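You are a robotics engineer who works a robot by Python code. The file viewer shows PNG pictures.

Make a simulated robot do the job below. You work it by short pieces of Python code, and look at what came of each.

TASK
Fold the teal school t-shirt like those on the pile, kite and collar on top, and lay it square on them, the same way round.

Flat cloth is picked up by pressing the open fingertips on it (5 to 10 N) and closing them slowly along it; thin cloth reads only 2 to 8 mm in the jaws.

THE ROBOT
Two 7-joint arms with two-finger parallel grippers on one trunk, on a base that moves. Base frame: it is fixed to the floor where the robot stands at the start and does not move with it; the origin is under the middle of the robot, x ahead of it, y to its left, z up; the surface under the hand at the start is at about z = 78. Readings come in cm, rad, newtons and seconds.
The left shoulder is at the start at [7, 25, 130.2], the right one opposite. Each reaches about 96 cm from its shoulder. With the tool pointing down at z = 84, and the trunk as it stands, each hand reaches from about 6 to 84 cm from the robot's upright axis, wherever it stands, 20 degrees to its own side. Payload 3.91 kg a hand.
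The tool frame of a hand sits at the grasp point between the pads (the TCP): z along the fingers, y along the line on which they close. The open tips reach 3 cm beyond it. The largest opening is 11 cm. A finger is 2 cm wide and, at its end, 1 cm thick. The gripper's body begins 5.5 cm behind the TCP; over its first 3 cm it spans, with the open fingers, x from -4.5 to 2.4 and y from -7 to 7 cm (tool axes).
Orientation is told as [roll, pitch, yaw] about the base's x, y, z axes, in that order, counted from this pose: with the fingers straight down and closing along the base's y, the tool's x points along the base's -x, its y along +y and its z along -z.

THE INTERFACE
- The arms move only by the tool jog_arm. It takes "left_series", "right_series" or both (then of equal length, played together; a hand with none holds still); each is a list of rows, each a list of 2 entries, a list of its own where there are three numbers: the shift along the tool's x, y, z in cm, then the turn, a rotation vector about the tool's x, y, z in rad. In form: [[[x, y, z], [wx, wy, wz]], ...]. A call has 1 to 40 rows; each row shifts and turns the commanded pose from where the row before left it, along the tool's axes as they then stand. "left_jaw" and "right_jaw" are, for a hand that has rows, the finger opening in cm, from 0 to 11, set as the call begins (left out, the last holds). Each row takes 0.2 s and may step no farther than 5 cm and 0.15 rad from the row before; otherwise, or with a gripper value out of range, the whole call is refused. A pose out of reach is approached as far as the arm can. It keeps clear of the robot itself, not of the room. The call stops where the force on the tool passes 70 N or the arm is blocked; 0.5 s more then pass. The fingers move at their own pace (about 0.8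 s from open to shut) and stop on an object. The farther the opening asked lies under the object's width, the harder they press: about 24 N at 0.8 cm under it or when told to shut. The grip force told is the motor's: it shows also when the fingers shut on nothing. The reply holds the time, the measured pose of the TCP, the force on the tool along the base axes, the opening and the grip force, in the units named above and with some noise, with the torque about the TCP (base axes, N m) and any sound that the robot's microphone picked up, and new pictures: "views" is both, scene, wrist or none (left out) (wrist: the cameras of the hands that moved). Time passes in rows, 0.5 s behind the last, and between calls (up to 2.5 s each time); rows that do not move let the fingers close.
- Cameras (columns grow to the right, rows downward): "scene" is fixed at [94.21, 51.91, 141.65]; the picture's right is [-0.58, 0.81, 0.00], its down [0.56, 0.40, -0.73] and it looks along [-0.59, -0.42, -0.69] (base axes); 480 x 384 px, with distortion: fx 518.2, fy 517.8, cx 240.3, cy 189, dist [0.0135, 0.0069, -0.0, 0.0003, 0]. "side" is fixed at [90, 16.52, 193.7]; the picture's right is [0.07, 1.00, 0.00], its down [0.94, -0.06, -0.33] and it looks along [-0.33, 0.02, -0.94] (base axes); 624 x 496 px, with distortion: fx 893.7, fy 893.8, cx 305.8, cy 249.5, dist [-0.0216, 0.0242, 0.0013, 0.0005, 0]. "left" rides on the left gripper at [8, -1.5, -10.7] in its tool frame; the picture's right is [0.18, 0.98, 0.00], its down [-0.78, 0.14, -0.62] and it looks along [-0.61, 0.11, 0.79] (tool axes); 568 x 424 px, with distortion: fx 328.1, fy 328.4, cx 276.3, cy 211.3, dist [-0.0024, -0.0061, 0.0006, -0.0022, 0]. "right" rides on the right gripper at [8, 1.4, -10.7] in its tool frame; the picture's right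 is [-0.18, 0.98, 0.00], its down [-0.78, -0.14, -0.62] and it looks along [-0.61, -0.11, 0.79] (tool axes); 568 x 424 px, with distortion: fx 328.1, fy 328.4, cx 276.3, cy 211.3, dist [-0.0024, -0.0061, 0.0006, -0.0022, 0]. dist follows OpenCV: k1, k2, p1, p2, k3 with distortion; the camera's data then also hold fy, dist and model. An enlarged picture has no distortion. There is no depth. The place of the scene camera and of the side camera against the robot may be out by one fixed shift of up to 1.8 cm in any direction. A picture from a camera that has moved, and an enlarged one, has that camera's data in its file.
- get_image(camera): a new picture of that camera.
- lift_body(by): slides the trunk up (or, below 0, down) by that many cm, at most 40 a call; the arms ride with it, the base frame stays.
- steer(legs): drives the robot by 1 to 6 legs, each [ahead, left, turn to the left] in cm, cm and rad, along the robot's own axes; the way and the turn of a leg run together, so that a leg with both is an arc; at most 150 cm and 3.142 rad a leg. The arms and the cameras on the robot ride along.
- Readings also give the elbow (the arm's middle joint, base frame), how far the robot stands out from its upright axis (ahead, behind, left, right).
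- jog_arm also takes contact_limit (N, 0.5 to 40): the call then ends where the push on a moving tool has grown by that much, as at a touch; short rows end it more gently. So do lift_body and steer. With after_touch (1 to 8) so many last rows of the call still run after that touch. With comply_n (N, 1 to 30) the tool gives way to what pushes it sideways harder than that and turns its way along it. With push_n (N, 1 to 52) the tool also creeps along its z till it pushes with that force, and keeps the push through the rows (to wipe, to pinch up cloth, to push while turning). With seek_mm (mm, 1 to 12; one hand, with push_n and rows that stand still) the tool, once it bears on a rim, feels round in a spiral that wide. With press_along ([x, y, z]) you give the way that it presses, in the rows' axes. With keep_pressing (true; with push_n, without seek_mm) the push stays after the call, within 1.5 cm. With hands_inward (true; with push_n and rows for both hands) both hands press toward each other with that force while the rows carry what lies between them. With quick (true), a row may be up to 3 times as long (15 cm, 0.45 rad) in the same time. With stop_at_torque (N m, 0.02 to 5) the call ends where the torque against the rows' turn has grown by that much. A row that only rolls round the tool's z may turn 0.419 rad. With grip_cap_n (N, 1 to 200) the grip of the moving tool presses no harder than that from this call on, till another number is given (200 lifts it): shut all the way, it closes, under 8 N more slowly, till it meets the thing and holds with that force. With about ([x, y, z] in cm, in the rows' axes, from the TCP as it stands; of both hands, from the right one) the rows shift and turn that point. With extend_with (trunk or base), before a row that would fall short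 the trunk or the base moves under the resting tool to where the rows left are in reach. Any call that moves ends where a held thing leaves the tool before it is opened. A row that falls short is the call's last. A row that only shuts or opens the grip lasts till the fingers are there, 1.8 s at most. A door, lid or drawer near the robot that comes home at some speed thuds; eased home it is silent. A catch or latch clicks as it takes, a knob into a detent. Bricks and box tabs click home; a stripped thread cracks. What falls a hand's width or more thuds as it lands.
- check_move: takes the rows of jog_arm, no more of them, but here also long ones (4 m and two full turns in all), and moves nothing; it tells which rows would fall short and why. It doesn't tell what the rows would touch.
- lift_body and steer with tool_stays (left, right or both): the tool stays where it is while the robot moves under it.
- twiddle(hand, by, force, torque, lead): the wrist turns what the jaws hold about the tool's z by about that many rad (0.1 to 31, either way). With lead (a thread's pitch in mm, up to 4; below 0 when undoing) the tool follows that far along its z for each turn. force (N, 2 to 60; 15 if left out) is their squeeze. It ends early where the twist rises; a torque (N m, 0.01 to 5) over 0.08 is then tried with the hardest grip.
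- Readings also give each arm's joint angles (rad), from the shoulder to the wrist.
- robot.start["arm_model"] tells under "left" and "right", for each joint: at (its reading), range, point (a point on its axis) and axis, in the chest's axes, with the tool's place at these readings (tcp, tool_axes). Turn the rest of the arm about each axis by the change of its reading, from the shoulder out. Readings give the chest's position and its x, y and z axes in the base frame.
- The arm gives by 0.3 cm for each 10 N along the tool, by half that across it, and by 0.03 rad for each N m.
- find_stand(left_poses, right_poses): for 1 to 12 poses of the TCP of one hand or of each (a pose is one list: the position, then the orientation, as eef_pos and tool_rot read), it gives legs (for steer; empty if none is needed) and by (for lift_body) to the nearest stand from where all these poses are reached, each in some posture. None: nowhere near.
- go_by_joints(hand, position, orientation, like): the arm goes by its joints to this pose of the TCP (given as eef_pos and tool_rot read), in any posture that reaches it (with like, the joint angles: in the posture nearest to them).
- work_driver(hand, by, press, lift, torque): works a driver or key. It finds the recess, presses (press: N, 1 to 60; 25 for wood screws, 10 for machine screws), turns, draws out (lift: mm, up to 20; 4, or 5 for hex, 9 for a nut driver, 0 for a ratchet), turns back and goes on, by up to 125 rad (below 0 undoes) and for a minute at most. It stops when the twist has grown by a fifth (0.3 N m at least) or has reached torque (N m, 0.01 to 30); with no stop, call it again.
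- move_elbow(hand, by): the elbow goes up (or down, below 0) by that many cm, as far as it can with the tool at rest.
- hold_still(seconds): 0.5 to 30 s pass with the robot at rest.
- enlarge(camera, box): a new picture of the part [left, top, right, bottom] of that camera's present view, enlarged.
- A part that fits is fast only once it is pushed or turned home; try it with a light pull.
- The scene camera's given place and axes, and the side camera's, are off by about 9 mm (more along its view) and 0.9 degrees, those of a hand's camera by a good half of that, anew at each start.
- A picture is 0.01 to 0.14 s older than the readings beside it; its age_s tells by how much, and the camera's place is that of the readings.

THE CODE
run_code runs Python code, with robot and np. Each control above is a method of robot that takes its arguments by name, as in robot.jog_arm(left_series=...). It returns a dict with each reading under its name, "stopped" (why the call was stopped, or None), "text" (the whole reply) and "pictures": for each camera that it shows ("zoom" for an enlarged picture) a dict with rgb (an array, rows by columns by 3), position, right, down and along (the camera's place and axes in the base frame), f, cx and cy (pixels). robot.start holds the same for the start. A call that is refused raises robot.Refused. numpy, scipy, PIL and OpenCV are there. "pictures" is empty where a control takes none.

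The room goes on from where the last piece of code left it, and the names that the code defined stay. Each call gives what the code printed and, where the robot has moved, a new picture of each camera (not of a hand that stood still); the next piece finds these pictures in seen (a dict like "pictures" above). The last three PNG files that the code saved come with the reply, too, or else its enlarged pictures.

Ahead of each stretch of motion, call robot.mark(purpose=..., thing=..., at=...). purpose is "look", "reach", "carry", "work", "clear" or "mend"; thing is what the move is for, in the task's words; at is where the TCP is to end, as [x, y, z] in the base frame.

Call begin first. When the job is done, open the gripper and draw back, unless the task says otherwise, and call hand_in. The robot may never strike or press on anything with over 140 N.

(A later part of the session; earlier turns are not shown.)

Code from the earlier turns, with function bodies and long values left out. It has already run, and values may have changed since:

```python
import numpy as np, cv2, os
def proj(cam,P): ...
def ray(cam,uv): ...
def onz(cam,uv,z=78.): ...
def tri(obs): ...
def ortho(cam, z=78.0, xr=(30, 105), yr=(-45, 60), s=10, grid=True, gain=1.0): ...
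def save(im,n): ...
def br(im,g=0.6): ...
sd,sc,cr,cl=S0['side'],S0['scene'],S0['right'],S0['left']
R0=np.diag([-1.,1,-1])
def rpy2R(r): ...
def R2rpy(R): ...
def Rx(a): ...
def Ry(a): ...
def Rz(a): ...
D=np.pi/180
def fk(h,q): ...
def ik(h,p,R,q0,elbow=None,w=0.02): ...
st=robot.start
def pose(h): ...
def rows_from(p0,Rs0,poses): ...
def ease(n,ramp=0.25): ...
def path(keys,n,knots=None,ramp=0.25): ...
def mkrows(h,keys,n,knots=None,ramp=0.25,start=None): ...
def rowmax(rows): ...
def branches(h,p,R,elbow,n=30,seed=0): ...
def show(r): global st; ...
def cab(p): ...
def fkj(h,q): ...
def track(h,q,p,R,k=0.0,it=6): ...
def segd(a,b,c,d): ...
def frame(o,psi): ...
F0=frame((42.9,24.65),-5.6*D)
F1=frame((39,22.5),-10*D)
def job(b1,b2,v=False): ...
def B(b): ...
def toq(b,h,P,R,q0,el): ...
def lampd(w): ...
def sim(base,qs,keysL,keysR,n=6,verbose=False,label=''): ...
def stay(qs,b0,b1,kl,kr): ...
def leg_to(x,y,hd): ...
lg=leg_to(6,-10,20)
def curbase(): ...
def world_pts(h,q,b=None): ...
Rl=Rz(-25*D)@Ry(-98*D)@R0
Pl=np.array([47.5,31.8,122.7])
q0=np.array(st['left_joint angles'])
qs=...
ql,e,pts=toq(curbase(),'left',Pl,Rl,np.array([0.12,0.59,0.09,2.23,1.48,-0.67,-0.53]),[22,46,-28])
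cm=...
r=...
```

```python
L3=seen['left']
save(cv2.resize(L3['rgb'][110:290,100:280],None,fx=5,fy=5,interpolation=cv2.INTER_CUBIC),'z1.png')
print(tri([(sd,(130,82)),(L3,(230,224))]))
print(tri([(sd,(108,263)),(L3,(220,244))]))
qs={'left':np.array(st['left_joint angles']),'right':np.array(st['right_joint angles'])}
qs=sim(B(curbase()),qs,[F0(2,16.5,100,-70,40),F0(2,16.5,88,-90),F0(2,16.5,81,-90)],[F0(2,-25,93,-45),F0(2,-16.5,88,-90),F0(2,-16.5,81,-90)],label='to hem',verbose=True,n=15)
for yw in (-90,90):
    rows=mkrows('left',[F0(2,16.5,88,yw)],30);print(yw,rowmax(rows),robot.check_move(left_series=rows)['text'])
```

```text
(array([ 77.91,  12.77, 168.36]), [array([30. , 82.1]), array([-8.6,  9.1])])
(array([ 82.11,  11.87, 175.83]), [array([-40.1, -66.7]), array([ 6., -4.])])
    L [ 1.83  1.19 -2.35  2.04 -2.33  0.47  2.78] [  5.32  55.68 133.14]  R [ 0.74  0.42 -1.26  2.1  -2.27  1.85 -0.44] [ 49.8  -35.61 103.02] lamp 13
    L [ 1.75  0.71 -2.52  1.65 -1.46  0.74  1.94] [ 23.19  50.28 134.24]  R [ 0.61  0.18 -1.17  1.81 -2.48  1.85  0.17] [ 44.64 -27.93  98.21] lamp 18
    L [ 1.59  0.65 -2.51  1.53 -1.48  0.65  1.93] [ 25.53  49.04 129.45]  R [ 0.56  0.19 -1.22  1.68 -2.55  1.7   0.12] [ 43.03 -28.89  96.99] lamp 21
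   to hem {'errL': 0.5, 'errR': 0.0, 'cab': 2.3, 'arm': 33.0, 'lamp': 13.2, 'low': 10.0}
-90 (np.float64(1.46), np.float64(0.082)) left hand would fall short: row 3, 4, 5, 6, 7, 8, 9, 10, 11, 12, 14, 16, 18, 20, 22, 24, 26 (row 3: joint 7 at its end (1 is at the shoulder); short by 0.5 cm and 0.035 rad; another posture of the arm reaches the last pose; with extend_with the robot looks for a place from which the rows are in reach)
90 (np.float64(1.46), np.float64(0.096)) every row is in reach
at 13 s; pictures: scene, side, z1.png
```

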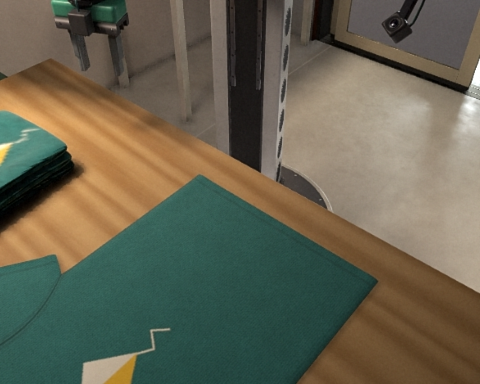

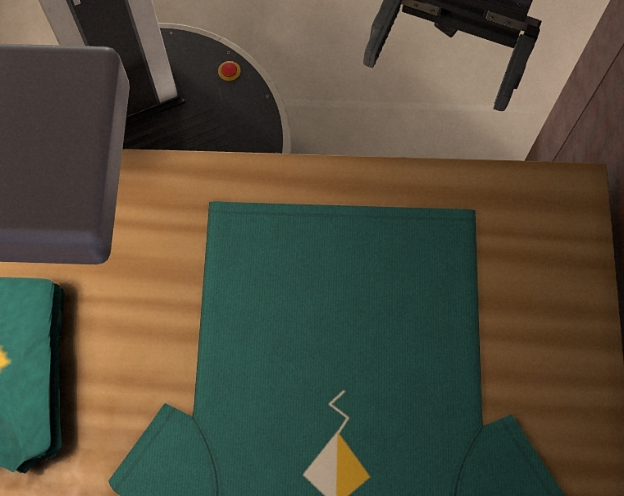

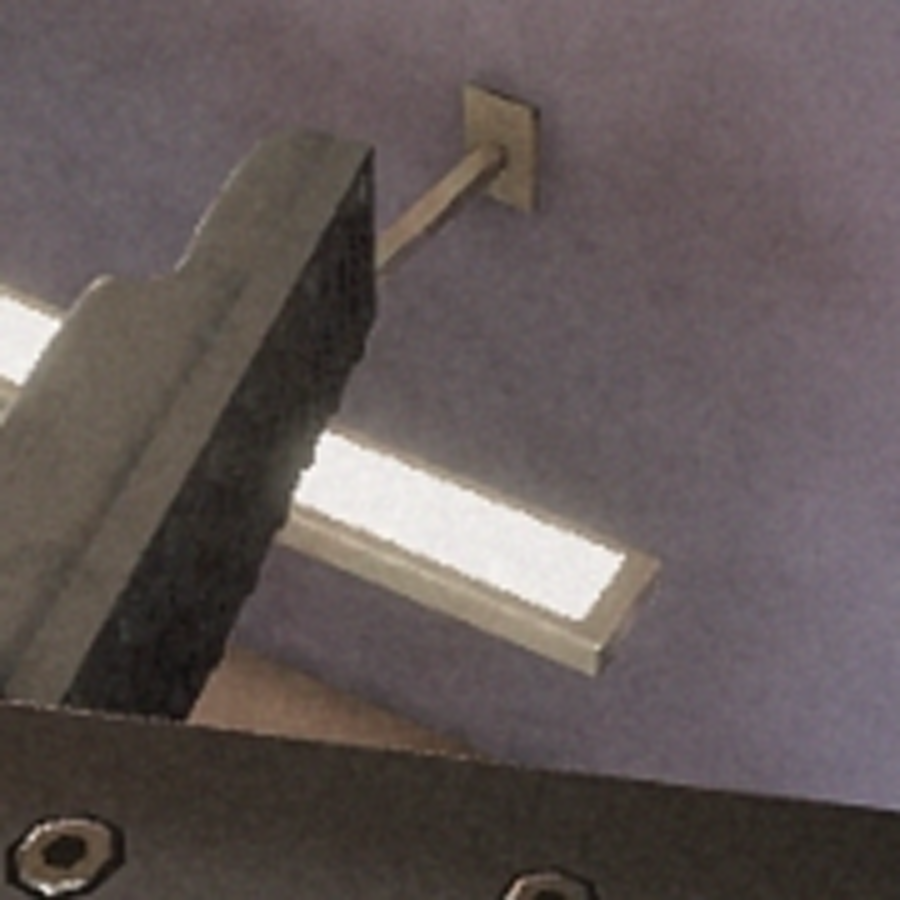

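```python
a=tri([(sd,(130,82)),(L3,(219.5,240))]);b=tri([(sd,(108,263)),(L3,(231,223))]);print(a,b)
LP=np.array([a[0]+(b[0]-a[0])*u+d*np.array([-0.097,-0.995,0])-[0,0,3] for u in np.linspace(0,1,3) for d in np.arange(0,100,4.)])
def rest(qs,Ba,Bc,v=True):
    ks=[(2,105,10,0),(0,130,20,0),(14,117,20,0),(26,106,15,0)]
    kl=[F1(s,16.5,z,-90,f) for s,z,f,g in ks];kr=[F1(s,-16.5,z,-90,f,g) for s,z,f,g in ks]
    qs=sim(B(Ba),qs,kl,kr,label='flip a',verbose=v,n=10)
    qs=stay(qs,Ba,Bc,kl[-1],kr[-1])
    ks=[(37,94,10),(47,83,0)]
    qs=sim(B(Bc),qs,[F1(s,16.5,z,-90,f) for s,z,f in ks],[F1(s,-16.5,z,-90,f) for s,z,f in ks],label='flip b',verbose=v)
    qs=sim(B(Bc),qs,[F1(30,18,97,-45),F1(14,25,90,0,10),F1(14,25,81,0,10),F1(14,9.5,95,0,10),F1(14,-6,83,0,10,20)],[F1(45,0,92,-45,15),F1(45,16.5,88,0,30),F1(45,16.5,81,0,30),F1(45,9.5,88,0,30),F1(45,2.5,83,0,30,20)],label='left flap',verbose=v)
    qs=sim(B(Bc),qs,[F1(14,-25,90,0,0),F1(14,-25,81,0,0),F1(14,-9.5,95,0,0),F1(14,6,83,0,0,-20)],[F1(45,-16.5,86,0,15),F1(45,-16.5,81,0,15),F1(45,-9.5,88,0,15),F1(45,-2.5,83,0,15,-20)],label='right flap',verbose=v)
    ks=[(4,90),(4,81),(25,100),(46,84)]
    qs=sim(B(Bc),qs,[F1(s,7,z,-90,0,-20) for s,z in ks],[F1(s,-7,z,-90,0,20) for s,z in ks],label='half',verbose=v)
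Bc=(25,-9,27,128)
qs={'left':np.array(st['left_joint angles']),'right':np.array(st['right_joint angles'])}
qs=sim(B(curbase()),qs,[F0(4,13,108,0,45),F0(2,16.5,88,-90),F0(2,16.5,81,-90)],[F0(2,-25,93,-45),F0(2,-16.5,88,-90),F0(2,-16.5,81,-90)],label='to hem',verbose=True,n=15)
rest(qs,curbase(),Bc)
print('low elbow, branch A');k=F0(2,16.5,81,-90)
qs['left']=toq(curbase(),'left',k[0],k[1],np.array([0.55,0.7,-0.7,1.65,-2.25,1.65,1.65]),[28,46,-26])[0]
rest(qs,curbase(),Bc)
```

```text
(array([ 77.23,  12.47, 171.05]), [array([ 4.9, 21.4]), array([-1.7,  2.3])]) (array([ 82.27,  11.96, 170.18]), [array([14.3, 18.6]), array([-2.5,  1.3])])
    L [ 2.14  1.11 -2.53  2.16  0.75 -0.48  1.09] [  6.51  54.72 139.08]  R [ 0.74  0.42 -1.26  2.1  -2.27  1.85 -0.44] [ 49.8  -35.61 103.02] lamp 51
    L [ 1.75  0.71 -2.53  1.65  1.69 -0.73 -1.21] [ 23.33  50.18 134.39]  R [ 0.61  0.18 -1.17  1.81 -2.48  1.85  0.17] [ 44.64 -27.93  98.21] lamp 57
    L [ 1.59  0.65 -2.52  1.53  1.67 -0.64 -1.21] [ 25.67  48.95 129.57]  R [ 0.56  0.19 -1.22  1.68 -2.55  1.7   0.12] [ 43.03 -28.89  96.99] lamp 60
   to hem {'errL': 0.0, 'errR': 0.0, 'cab': 2.9, 'arm': 33.0, 'lamp': 50.7, 'low': 10.0}
    L [ 2.16  0.95 -2.52  2.02  1.63 -0.87 -1.19] [ 11.84  52.95 142.47]  R [ 1.2   0.16 -1.47  2.14 -1.98  1.93  0.86] [ 57.11 -22.12 116.02] lamp 46
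    L [ 2.63  1.11 -2.35  2.04  1.95 -1.25 -1.34] [  0.63  52.43 146.22]  R [ 1.88  0.05 -1.29  2.06 -1.34  1.97  0.98] [ 56.31 -18.01 143.19] lamp 22
    L [ 2.22  0.78 -2.35  1.8   1.86 -0.88 -1.28] [ 16.45  49.67 147.02]  R [ 1.66  0.33 -1.53  2.07 -1.73  1.82  0.67] [ 60.51 -27.95 133.71] lamp 22
    L [ 1.88  0.47 -2.28  1.35  1.96 -0.85 -1.4 ] [ 30.19  43.73 140.06]  R [ 1.5   0.48 -1.64  1.85 -1.91  1.58  0.34] [ 60.57 -34.14 127.44] lamp 28
   flip a {'errL': 0.0, 'errR': 0.0, 'cab': 4.4, 'arm': 30.9, 'lamp': 21.6, 'low': 10.2}
    L [ 1.78  0.35 -2.35  1.46  1.84 -0.75 -1.25] [ 47.41  44.08 134.72]  R [ 1.33  0.65 -1.75  2.08 -2.04  1.49  0.58] [ 81.06 -34.   119.88] lamp 35
    L [ 1.38 -0.02 -2.23  0.59  2.04 -1.06 -1.66] [ 55.43  31.58 119.38]  R [ 1.2   0.69 -1.75  1.67 -1.92  1.2   0.15] [ 79.71 -36.06 116.09] lamp 39
   flip b {'errL': 0.0, 'errR': 0.0, 'cab': 6.1, 'arm': 32.7, 'lamp': 34.6, 'low': 29.1}
    L [ 1.92  0.4  -2.46  1.59  1.98 -0.86 -0.54] [ 44.79  45.03 139.46]  R [ 1.41  0.29 -1.82  1.48 -1.95  1.36 -0.42] [ 80.78 -19.72 121.49] lamp 37
    L [ 1.85  0.9  -2.51  1.87  1.47 -0.66  0.31] [ 28.23  54.78 133.7 ]  R [ 1.33 -0.26 -1.98  0.67 -2.    1.25 -1.35] [ 69.77  -1.05 118.3 ] lamp 37
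    L [ 1.64  0.81 -2.51  1.72  1.36 -0.52  0.38] [ 32.29  54.05 128.52]  R [ 1.13 -0.37 -1.83  0.35 -2.2   1.15 -1.48] [ 64.29   0.99 112.21] lamp 42
    L [ 1.88  0.78 -2.41  2.23  1.18 -0.83  0.89] [ 32.39  53.27 135.57]  R [ 1.3  -0.   -1.83  1.1  -2.22  1.39 -1.2 ] [ 75.57  -9.15 117.06] lamp 41
    L [ 1.41  0.2  -2.35  2.16  0.73 -1.39  1.6 ] [ 51.13  39.49 120.43]  R [ 1.21  0.28 -1.87  1.47 -2.58  1.16 -0.8 ] [ 78.75 -20.01 113.89] lamp 41
   left flap {'errL': 0.0, 'errR': 0.0, 'cab': 0.9, 'arm': 20.4, 'lamp': 36.7, 'low': 25.2}
    L [ 1.32 -0.03 -2.01  2.15  1.12 -1.36  1.63] [ 55.2   30.88 117.44]  R [ 1.33  0.65 -1.92  1.86 -2.17  1.28 -1.09] [ 80.97 -34.08 119.52] lamp 39
    L [ 1.19 -0.04 -2.15  1.99  0.97 -1.26  1.59] [ 53.7   29.95 112.44]  R [ 1.25  0.61 -1.95  1.77 -2.23  1.21 -1.09] [ 80.44 -33.   116.86] lamp 39
    L [ 1.56  0.39 -2.04  2.31  1.24 -1.23  1.33] [ 47.05  45.18 126.96]  R [ 1.35  0.5  -1.87  1.71 -2.08  1.32 -1.13] [ 81.44 -28.03 119.81] lamp 38
    L [ 1.4   0.78 -2.15  1.92  1.56 -0.8   0.4 ] [ 33.12  53.31 122.25]  R [ 1.29  0.13 -1.91  1.17 -1.89  1.52 -1.38] [ 77.76 -14.04 116.44] lamp 39
   right flap {'errL': 0.0, 'errR': 0.0, 'cab': 1.9, 'arm': 25.3, 'lamp': 38.5, 'low': 25.4}
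    L [ 1.58  1.09 -2.25  2.22  1.5  -0.88 -1.18] [ 21.51  56.07 127.05]  R [ 0.79  0.05 -1.68  2.09 -2.63  1.65  1.01] [ 67.59 -15.55  99.83] lamp 41
    L [ 1.39  0.98 -2.28  2.05  1.4  -0.72 -1.18] [ 25.48  55.33 122.77]  R [ 0.72  0.09 -1.78  1.93 -2.75  1.45  0.98] [ 66.26 -18.18  97.67] lamp 51
    L [ 1.68  0.67 -1.99  1.84  1.92 -1.06 -1.22] [ 37.77  51.64 130.94]  R [ 1.08  0.44 -1.4   2.17 -2.19  1.51  0.7 ] [ 78.54 -27.22 111.13] lamp 43
    L [ 1.31  0.07 -1.91  0.76  2.03 -1.14 -1.66] [ 53.51  34.27 117.16]  R [ 0.97  0.61 -1.42  1.62 -2.1   1.05  0.1 ] [ 77.08 -34.75 109.29] lamp 43
   half {'errL': 0.0, 'errR': 0.0, 'cab': 0.3, 'arm': 14.0, 'lamp': 41.2, 'low': 10.7}
low elbow, branch A
    L [ 0.63  0.9  -0.54  2.02 -2.02  1.78  1.77] [  7.84  50.39 110.62]  R [ 1.2   0.16 -1.47  2.14 -1.98  1.93  0.86] [ 57.11 -22.12 116.02] lamp 46
    L [ 1.17  0.99 -0.52  2.04 -1.6   1.98  1.93] [ 11.96  54.2  123.03]  R [ 1.88  0.05 -1.29  2.06 -1.34  1.97  0.98] [ 56.31 -18.01 143.19] lamp 22
    L [ 1.06  0.75 -0.74  1.8  -1.95  1.75  1.82] [ 19.27  50.03 117.07]  R [ 1.66  0.33 -1.53  2.07 -1.73  1.82  0.67] [ 60.51 -27.95 133.71] lamp 22
    L [ 1.09  0.48 -0.9   1.35 -2.12  1.6   1.67] [ 27.79  43.38 114.8 ]  R [ 1.5   0.48 -1.64  1.85 -1.91  1.58  0.34] [ 60.57 -34.14 127.44] lamp 28
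   flip a {'errL': 0.0, 'errR': 0.0, 'cab': 3.1, 'arm': 30.9, 'lamp': 21.6, 'low': 10.2}
    L [ 0.95  0.43 -1.    1.46 -2.19  1.57  1.74] [ 39.98  43.66 107.44]  R [ 1.33  0.65 -1.75  2.08 -2.04  1.49  0.58] [ 81.06 -34.   119.88] lamp 35
    L [ 1.07  0.01 -1.1   0.59 -2.22  1.39  1.45] [ 51.9   30.89 109.7 ]  R [ 1.2   0.69 -1.75  1.67 -1.92  1.2   0.15] [ 79.71 -36.06 116.09] lamp 39
   flip b {'errL': 0.0, 'errR': 0.0, 'cab': 6.1, 'arm': 32.6, 'lamp': 34.6, 'low': 20.4}
    L [ 0.89  0.49 -0.87  1.59 -2.17  1.86  2.51] [ 37.21  44.9  106.6 ]  R [ 1.41  0.29 -1.82  1.48 -1.95  1.36 -0.42] [ 80.78 -19.72 121.49] lamp 37
    L [ 0.27  0.59 -0.22  1.87 -2.41  1.78  2.88] [19.22 40.63 96.44]  R [ 1.33 -0.26 -1.98  0.67 -2.    1.25 -1.35] [ 69.77  -1.05 118.3 ] lamp 37
    L [ 0.19  0.55 -0.27  1.72 -2.49  1.58  2.81] [17.79 38.38 94.87]  R [ 1.13 -0.37 -1.83  0.35 -2.2   1.15 -1.48] [ 64.29   0.99 112.21] lamp 42
    L [ 0.08  0.32 -0.21  2.26 -2.67  1.94  2.93] [18.65 29.51 90.37]  R [ 1.3  -0.   -1.83  1.1  -2.22  1.39 -1.2 ] [ 75.57  -9.15 117.06] lamp 41
    L [-0.07  0.31 -0.54  2.19 -2.83  1.73  2.93] [13.61 25.89 89.72]  R [ 1.21  0.28 -1.87  1.47 -2.58  1.16 -0.8 ] [ 78.75 -20.01 113.89] lamp 41
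   left flap {'errL': 9.6, 'errR': 0.0, 'cab': 8.5, 'arm': 20.4, 'lamp': 36.7, 'low': 17.1}
    L [-0.23 -0.06 -0.63  2.23 -2.83  1.95  2.93] [14.62  9.77 88.85]  R [ 1.33  0.65 -1.92  1.86 -2.17  1.28 -1.09] [ 80.97 -34.08 119.52] lamp 39
    L [-0.23 -0.01 -0.64  2.03 -2.83  1.79  2.93] [13.49 11.44 88.78]  R [ 1.25  0.61 -1.95  1.77 -2.23  1.21 -1.09] [ 80.44 -33.   116.86] lamp 39
    L [-0.15  0.12 -0.43  2.4  -2.83  1.88  2.93] [14.   17.78 88.47]  R [ 1.35  0.5  -1.87  1.71 -2.08  1.32 -1.13] [ 81.44 -28.03 119.81] lamp 38
    L [ 0.06  0.31 -0.26  1.93 -2.43  1.88  2.93] [17.92 28.56 90.07]  R [ 1.29  0.13 -1.91  1.17 -1.89  1.52 -1.38] [ 77.76 -14.04 116.44] lamp 39
   right flap {'errL': 12.1, 'errR': 0.0, 'cab': 28.2, 'arm': 25.0, 'lamp': 38.5, 'low': 27.9}
    L [ 0.03  0.75 -0.34  2.22 -2.02  1.83  1.71] [ 9.96 41.42 98.59]  R [ 0.79  0.05 -1.68  2.09 -2.63  1.65  1.01] [ 67.59 -15.55  99.83] lamp 41
    L [-0.04  0.71 -0.41  2.05 -2.16  1.66  1.57] [ 8.48 39.21 97.32]  R [ 0.72  0.09 -1.78  1.93 -2.75  1.45  0.98] [ 66.26 -18.18  97.67] lamp 51
    L [ 0.71  0.45 -0.67  1.84 -1.91  1.97  1.93] [ 34.45  42.01 101.45]  R [ 1.08  0.44 -1.4   2.17 -2.19  1.51  0.7 ] [ 78.54 -27.22 111.13] lamp 43
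    L [ 0.94 -0.01 -0.85  0.76 -2.14  1.55  1.46] [ 49.82  29.59 105.62]  R [ 0.97  0.61 -1.42  1.62 -2.1   1.05  0.1 ] [ 77.08 -34.75 109.29] lamp 43
   half {'errL': 0.0, 'errR': 0.0, 'cab': 12.8, 'arm': 14.0, 'lamp': 41.2, 'low': 10.7}
at 13 s; pictures: none, as the robot has not moved
```

```python
def both(kl,kr,n,knots=None,ramp=0.25,check=True,**kw):
    a={}
    if kl is not None: a['left_series']=mkrows('left',kl,n,knots,ramp)
    if kr is not None: a['right_series']=mkrows('right',kr,n,knots,ramp)
    print([rowmax(v) for v in a.values()])
    if check:
        t=robot.check_move(**a)['text']
        if 'every row is in reach' not in t or 'short' in t: raise RuntimeError(t)
    r=robot.jog_arm(**a,**kw);show(r);return r
kl=[F0(4,13,108,-10,45),F0(2.5,16.8,88,-90)];kr=[F0(1,-28,93,-30),F0(2.5,-16.8,88,-90)]
robot.mark(purpose='reach',thing='hem corners of the teal t-shirt',at=list(kl[-1][0]))
r=both(kl,kr,28,knots=[0,0.42,1],ramp=0.15,left_jaw=4.0,right_jaw=4.0)
```

```text
[(np.float64(1.52), np.float64(0.108)), (np.float64(1.12), np.float64(0.093))]
t 19.6 stopped None
left [46.91 41.22 88.03] [  0.     0.11 -95.8 ] F [0.0, -0.9, -0.3] gap 4.03 0.1 elb [18.59, 52.99, 128.4] cab 3.7 q [1.545, 0.867, -2.159, 1.662, 1.48, -0.967, -1.197]
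right [43.74  7.67 88.04] [ -0.11  -0.29 -95.45] F [0.0, 0.1, 0.0] gap 4.03 0.1 elb [50.2, -28.71, 103.19] cab 82.3 q [0.799, 0.253, -1.37, 1.827, -2.3, 1.717, 0.319]
base [5.47, -9.58, 0.358] chest [5.9, -9.62, 130.22]
  > left joints allow a turn about the tool's z of: [1.745, -4.189]
  > right joints allow a turn about the tool's z of: [3.142, -3.665]
  > stops so far: 1
at 20 s; pictures: scene, right, left, side
```

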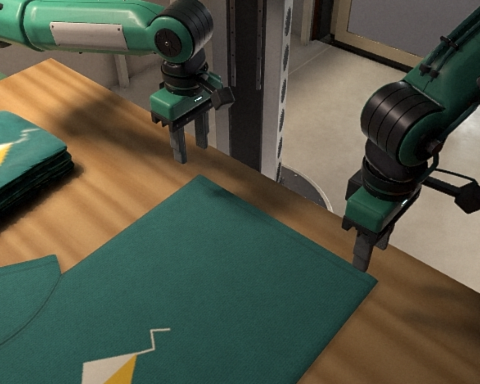

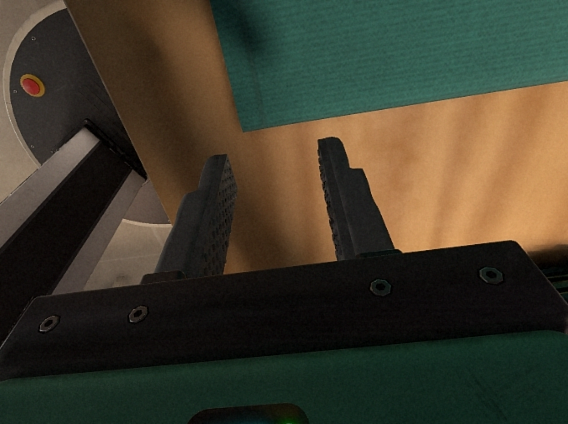

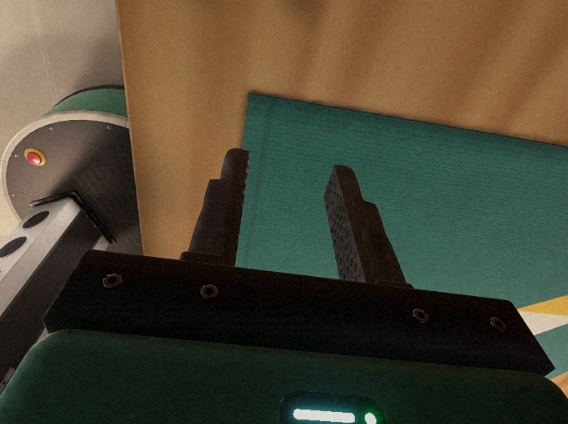

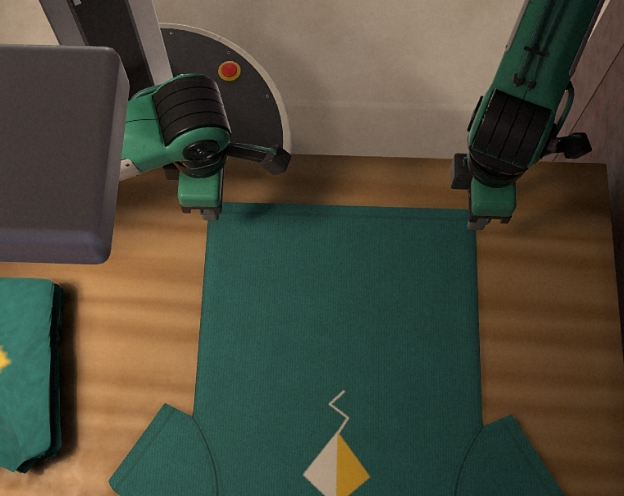

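```python
WL,WR=seen['left'],seen['right']
print('L corner',onz(WL,(248.5,93.5),78.2),onz(WL,(243,147),78.2),onz(WL,(560,145),78.2))
print('R corner',onz(WR,(243.5,131.5),78.2),onz(WR,(211,3),78.2),onz(WR,(560,81),78.2))
def overlay(h,cam,gap,sc=4,box=(180,80,400,260)):
    P,R=pose(h);im=cv2.resize(br(cam['rgb'][box[1]:box[3],box[0]:box[2]],0.55),None,fx=sc,fy=sc,interpolation=cv2.INTER_CUBIC)
    for sg in (1,-1):
        pts=[P+R@np.array([x,sg*(gap/2+y),3]) for x,y in ((1,0),(-1,0),(-1,1),(1,1))]
        uv=(proj(cam,pts)-box[:2]+0.5)*sc-0.5;cv2.polylines(im,[np.int32(np.round(uv))],True,(255,0,0),1)
    return im
save(overlay('left',WL,4.03),'z1.png');save(overlay('right',WR,4.03),'z2.png')
```

```text
L corner [45.08 42.53 78.2 ] [44.8  38.85 78.2 ] [66.64 40.76 78.2 ]
R corner [41.29  7.1  78.2 ] [42.05 14.47 78.2 ] [61.01  5.05 78.2 ]
at 20 s; pictures: z1.png, z2.png
```

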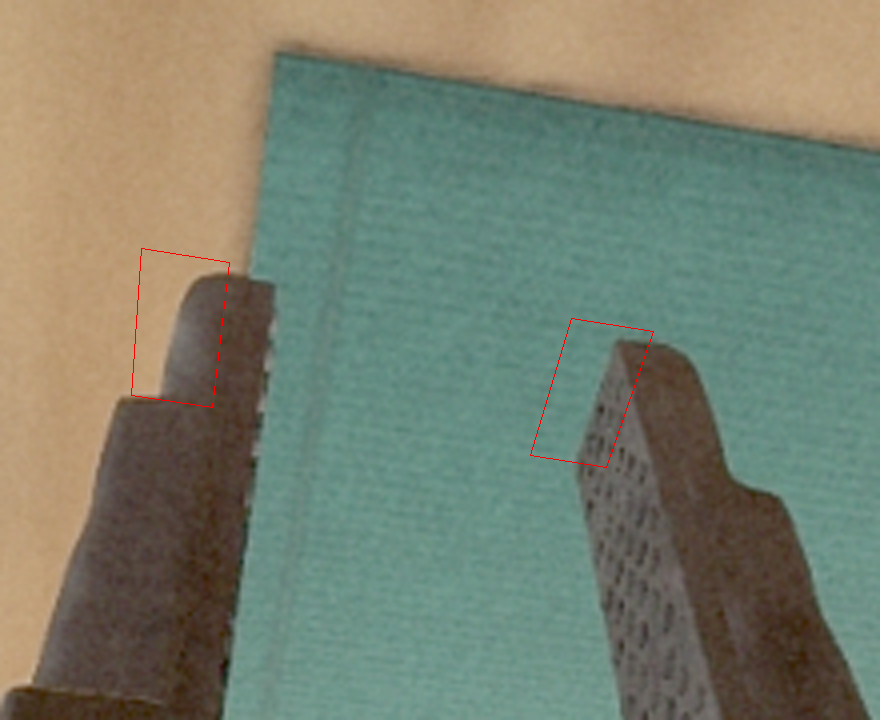

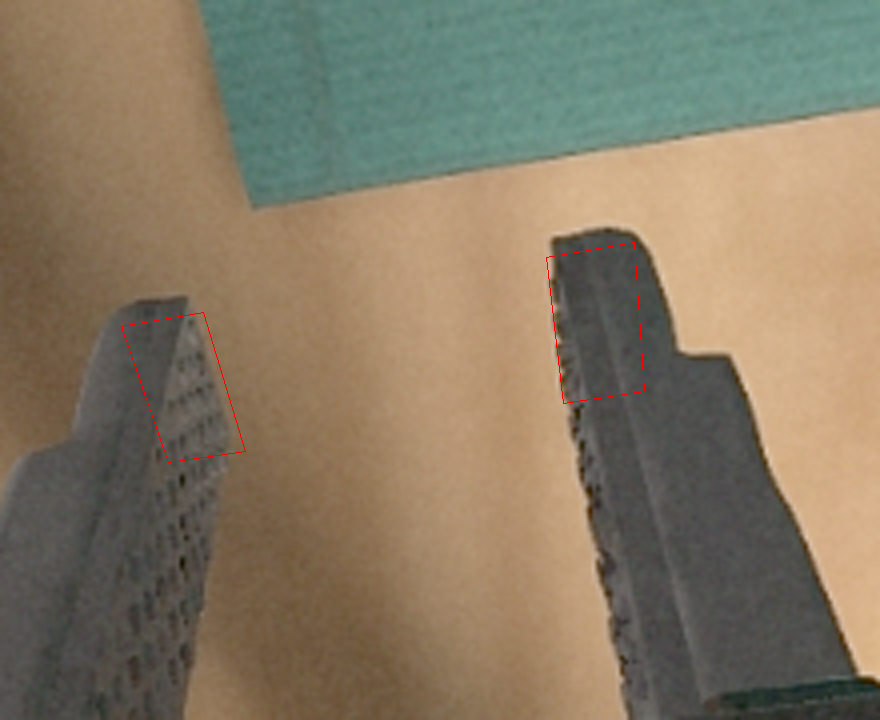

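```python
def fixcam(cam,h):
    c=dict(cam)
    dr,dd={'left':(-0.52,-0.25),'right':(0.05,0.2)}[h]
    c['position']=cam['position']+dr*cam['right']+dd*cam['down'];return c
Rh=Rz(-95.4*D)@R0
robot.mark(purpose='reach',thing='hem corners of the teal t-shirt',at=[46.85,40.95,81.2])
r=both([(np.array([46.85,40.95,82.8]),Rh)],[(np.array([43.95,8.3,82.8]),Rh)],5,check=False)
Z=[[[0,0,0],[0,0,0]]]
r=robot.jog_arm(left_series=Z*8,right_series=Z*8,push_n=7);show(r)
```

```text
[(np.float64(1.25), np.float64(0.002)), (np.float64(1.26), np.float64(0.001))]
t 21.2 stopped None
left [46.8  40.96 82.8 ] [  0.     0.11 -95.68] F [0.3, -0.5, -0.1] gap 4.03 0.1 elb [19.99, 52.0, 125.4] cab 4.5 q [1.438, 0.82, -2.154, 1.578, 1.443, -0.894, -1.192]
right [43.96  8.37 82.82] [ -0.11   0.29 -95.4 ] F [0.1, 0.1, 0.0] gap 4.03 0.1 elb [49.01, -28.58, 101.91] cab 82.2 q [0.759, 0.241, -1.417, 1.719, -2.36, 1.604, 0.276]
base [5.47, -9.58, 0.358] chest [5.9, -9.62, 130.21]
  > left joints allow a turn about the tool's z of: [1.745, -4.189]
  > right joints allow a turn about the tool's z of: [3.142, -3.665]
  > stops so far: 1
t 23.2 stopped None
left [46.85 40.92 81.03] [  0.     0.11 -95.68] F [-0.5, -0.5, 7.1] gap 4.03 0.1 elb [20.6, 51.6, 124.3] cab 4.9 q [1.4, 0.799, -2.149, 1.538, 1.44, -0.871, -1.203]
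right [43.95  8.39 81.03] [ -0.11   0.4  -95.28] F [0.8, -0.6, 7.6] gap 4.0 0.1 elb [48.51, -28.62, 101.49] cab 82.3 q [0.744, 0.237, -1.431, 1.681, -2.377, 1.564, 0.26]
base [5.47, -9.58, 0.358] chest [5.81, -9.73, 130.26]
  > left_mean force: [-0.02, -0.52, 1.01]
  > right_mean force: [0.09, 0.11, 0.9]
  > left joints allow a turn about the tool's z of: [1.745, -4.189]
  > right joints allow a turn about the tool's z of: [3.142, -3.665]
  > stops so far: 1
at 23 s; pictures: scene, right, left, side
```

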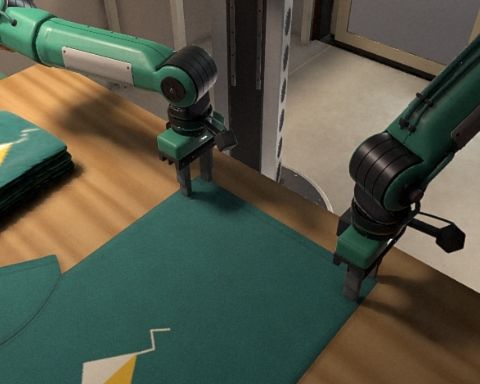

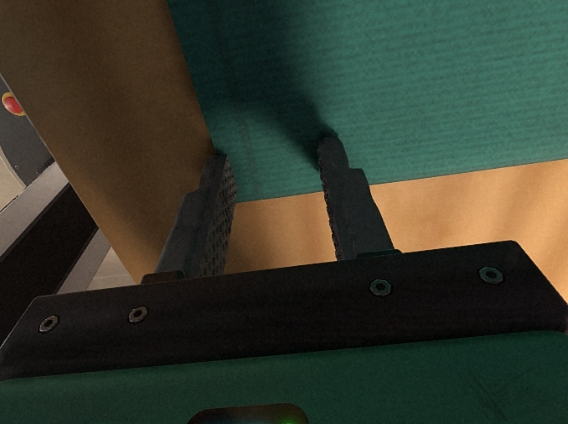

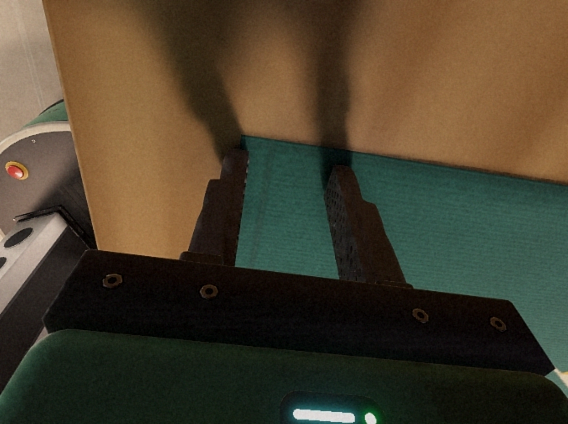

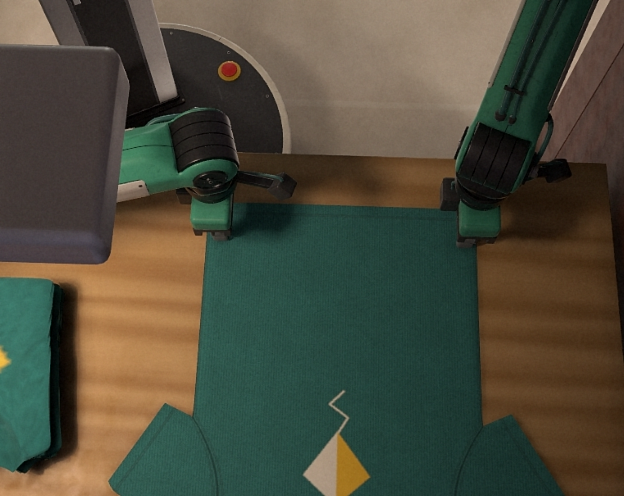

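```python
robot.mark(purpose='work',thing='pinch up the hem of the teal t-shirt',at=[46.85,40.95,81.0])
r=robot.jog_arm(left_series=Z*8,right_series=Z*8,push_n=6,left_jaw=0,right_jaw=0,grip_cap_n=7.5);show(r)
```

```text
t 27.7 stopped None
left [46.9  40.95 81.04] [ -0.29   0.   -95.63] F [-0.3, -0.6, 4.4] gap 0.5 7.9 elb [20.6, 51.61, 124.2] cab 4.8 q [1.396, 0.799, -2.142, 1.532, 1.445, -0.88, -1.206]
right [43.89  8.39 81.01] [  0.     0.57 -95.68] F [-0.1, -0.7, 6.9] gap 0.5 8.3 elb [48.51, -28.7, 101.51] cab 82.4 q [0.744, 0.237, -1.431, 1.682, -2.379, 1.564, 0.269]
base [5.47, -9.58, 0.358] chest [5.79, -9.71, 130.24]
  > left_mean force: [-0.55, -0.45, 6.16]
  > right_mean force: [-0.34, -0.41, 6.03]
  > left joints allow a turn about the tool's z of: [1.745, -4.189]
  > right joints allow a turn about the tool's z of: [3.142, -3.665]
  > stops so far: 1
at 28 s; pictures: scene, right, left, side
```

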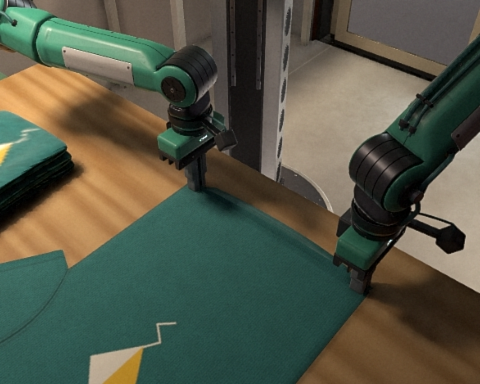

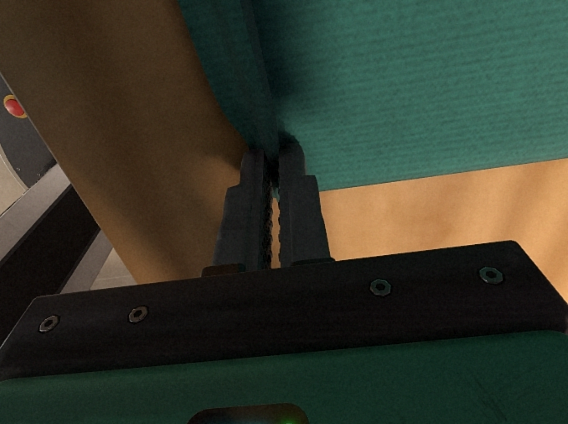

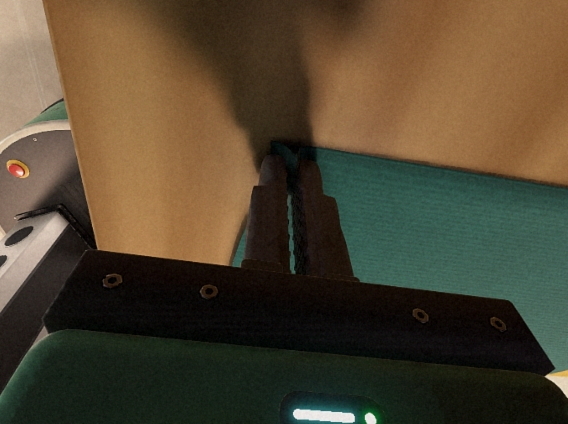

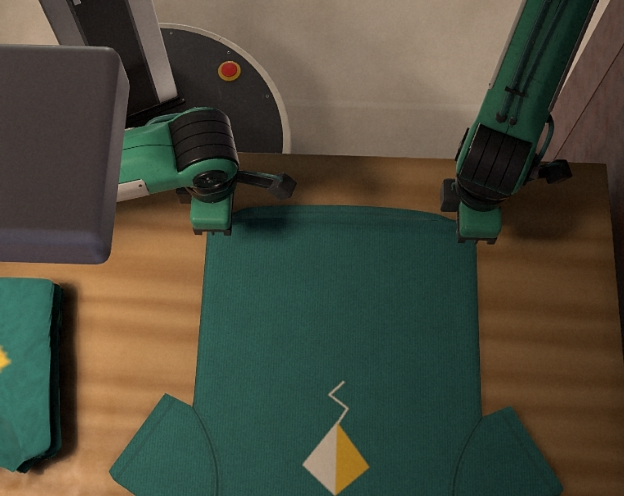

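```python
Fm=frame((42,23.8),-7*D)
robot.mark(purpose='work',thing='turn the teal t-shirt over: lift it by the hem',at=list(Fm(1.5,16.2,102,-90)[0]))
r=both([Fm(1.5,16.2,102,-90,8)],[Fm(1.5,-16.2,102,-90,8)],12,ramp=0.35,left_jaw=0,right_jaw=0,grip_cap_n=22)
```

```text
[(np.float64(2.34), np.float64(0.016)), (np.float64(2.36), np.float64(0.016))]
t 30.6 stopped None
left [ 45.4   39.72 101.81] [  7.91  -0.11 -96.6 ] F [0.0, -0.9, -0.8] gap 0.4 24.0 elb [10.99, 55.1, 133.07] cab 2.3 q [1.761, 1.065, -2.061, 1.95, 1.475, -1.107, -1.15]
right [ 41.55   7.57 101.77] [  8.19  -0.29 -96.6 ] F [-0.5, 0.1, -0.5] gap 0.4 24.2 elb [58.4, -23.5, 118.69] cab 76.2 q [1.279, 0.202, -1.58, 2.047, -1.963, 1.74, 0.723]
base [5.47, -9.58, 0.358] chest [5.91, -9.62, 130.09]
  > left joints allow a turn about the tool's z of: [1.745, -4.189]
  > right joints allow a turn about the tool's z of: [2.443, -3.84]
  > stops so far: 1
at 31 s; pictures: scene, right, left, side
```

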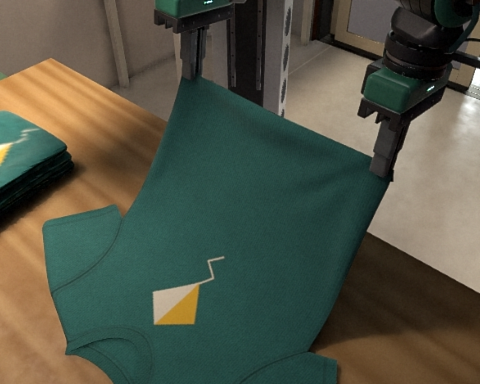

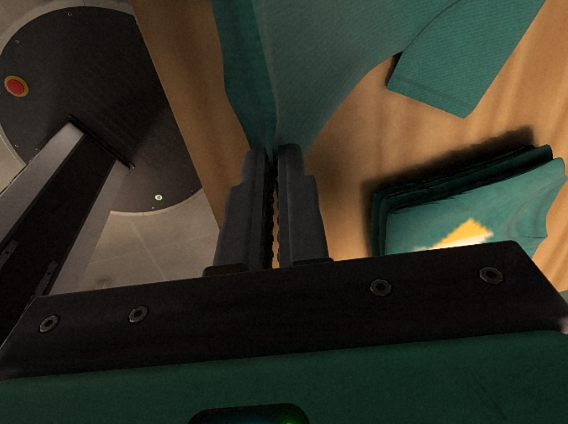

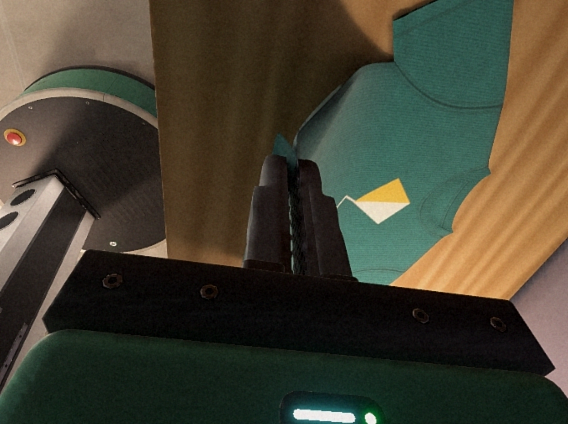

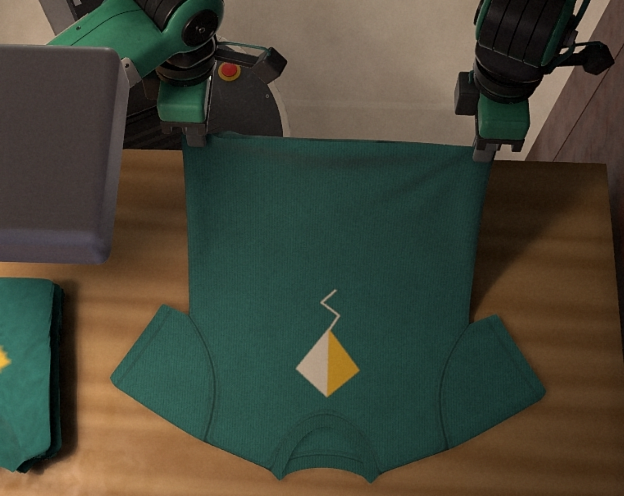

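```python
SD1=seen['side']
pts={'neckR':(280,479),'neckL':(374,483),'shR':(206,441),'shL':(447,450),'tipR':(111,380),'tipL':(545,393),'innR':(164,304),'innL':(495,315),'pitR':(189,316),'pitL':(470,324),'backneck':(327,467),'kitetop':(327,397),'kitefoot':(329,330),'tail':(335.5,290)}
W={k:onz(SD1,v,78.2) for k,v in pts.items()}
o=(W['neckR']+W['neckL'])/2;tv=W['tipL']-W['tipR'];tv/=np.linalg.norm(tv);sv=np.array([tv[1],-tv[0],0])
for k,v in W.items(): print(k,v,'from collar %.1f  t %.1f'%(-(v-o)@sv,(v-o)@tv))
def qnow(): return {h:np.array(st[h+'_joint angles']) for h in ('left','right')}
kl=[F1(0,16.2,131,-90,15)];kr=[F1(0,-16.2,131,-90,15)]
sim(B(curbase()),qnow(),kl,kr,verbose=True,n=12)
robot.mark(purpose='work',thing='turn the teal t-shirt over: lift it until it hangs',at=list(kl[-1][0]))
r=both(kl,kr,18,ramp=0.3)
```

```text
neckR [79.45 13.97 78.2 ] from collar 0.1  t -5.9
neckL [80.72 25.72 78.2 ] from collar -0.1  t 5.9
shR [74.12  4.82 78.2 ] from collar 4.5  t -15.5
shL [77.27 35.36 78.2 ] from collar 4.3  t 15.2
tipR [65.45 -7.33 78.2 ] from collar 11.9  t -28.5
tipL [70.89 48.93 78.2 ] from collar 11.9  t 28.1
innR [55.6  -0.28 78.2 ] from collar 22.4  t -22.4
innL [60.06 43.87 78.2 ] from collar 22.2  t 22.0
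pitR [57.49  3.04 78.2 ] from collar 20.9  t -18.9
pitL [61.07 40.37 78.2 ] from collar 20.9  t 18.6
backneck [78.36 19.98 78.2 ] from collar 1.7  t -0.0
kitetop [69.52 20.64 78.2 ] from collar 10.6  t -0.2
kitefoot [60.64 21.56 78.2 ] from collar 19.5  t -0.2
tail [55.17 22.86 78.2 ] from collar 25.1  t 0.6
    L [ 2.21  1.16 -1.8   1.99  1.87 -1.54 -1.26] [  4.4   54.61 140.47]  R [ 1.86  0.07 -1.24  2.03 -1.3   1.96  0.96] [ 56.92 -18.43 142.22] lamp 22
    {'errL': 0.0, 'errR': 0.0, 'cab': 2.3, 'arm': 32.3, 'lamp': 22.0, 'low': 33.0}
[(np.float64(2.09), np.float64(0.01)), (np.float64(2.11), np.float64(0.009))]
t 35.7 stopped None
left [ 41.67  38.41 130.89] [  14.78    0.11 -100.1 ] F [0.2, -0.7, -0.6] gap 0.4 23.5 elb [4.3, 54.7, 140.19] cab 3.3 q [2.206, 1.168, -1.78, 2.012, 1.869, -1.56, -1.248]
right [ 36.27   6.42 130.92] [  14.73    0.   -100.27] F [0.0, 0.2, -0.4] gap 0.4 23.7 elb [53.89, -22.3, 150.88] cab 75.5 q [2.11, 0.134, -1.438, 2.042, -1.169, 1.7, 0.883]
base [5.47, -9.58, 0.358] chest [5.86, -9.58, 130.14]
  > left joints allow a turn about the tool's z of: [1.745, -4.363]
  > right joints allow a turn about the tool's z of: [2.793, -3.84]
  > stops so far: 1
at 36 s; pictures: scene, right, left, side
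```

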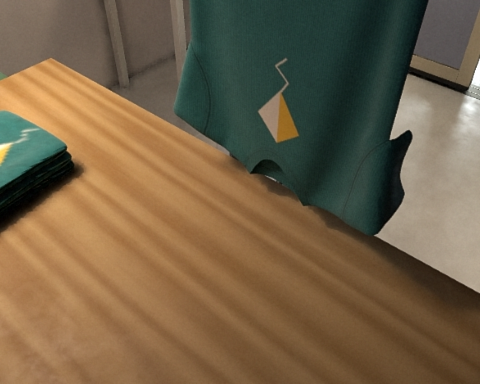

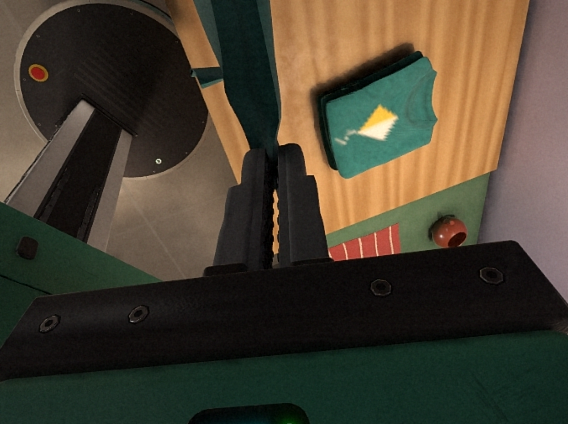

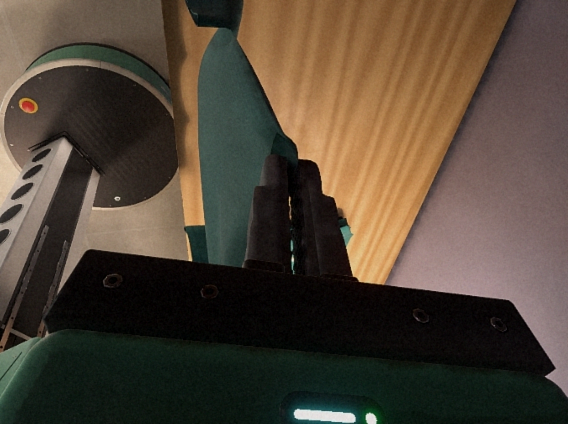

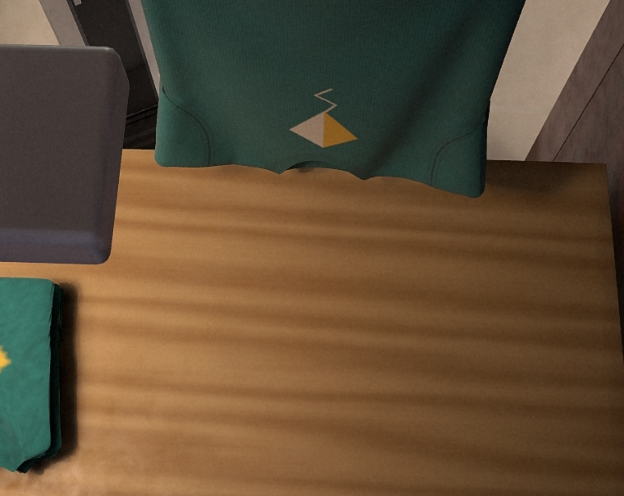

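```python
r=robot.enlarge(camera='scene',box=[160,20,440,250]);a=r['pictures']['zoom'];save(cv2.resize(br(a['rgb'],0.7),None,fx=2,fy=2,interpolation=cv2.INTER_CUBIC),'z1.png')
r=robot.enlarge(camera='side',box=[130,30,520,220]);b=r['pictures']['zoom'];save(cv2.resize(br(b['rgb'],0.7),None,fx=2,fy=2,interpolation=cv2.INTER_CUBIC),'z2.png')
print(tri([(sd,(281,174)),(sc,(251,173))]),tri([(sd,(364,180)),(sc,(304,207))]))
print(tri([(sd,(157,163)),(sc,(176,110))]),tri([(sd,(481,196)),(sc,(375,235))]))
```

```text
(array([40.9 , 16.31, 84.89]), [array([-1.2,  2.1]), array([ 1.7, -0.9])]) (array([42.33, 27.28, 84.53]), [array([-1.3,  2. ]), array([ 1.8, -0.9])])
(array([41.16,  0.87, 91.28]), [array([-0.9,  1.6]), array([ 1.2, -0.7])]) (array([48.94, 40.6 , 92.76]), [array([-1.3,  1.6]), array([ 1.8, -0.7])])
at 36 s; pictures: z1.png, z2.png
```

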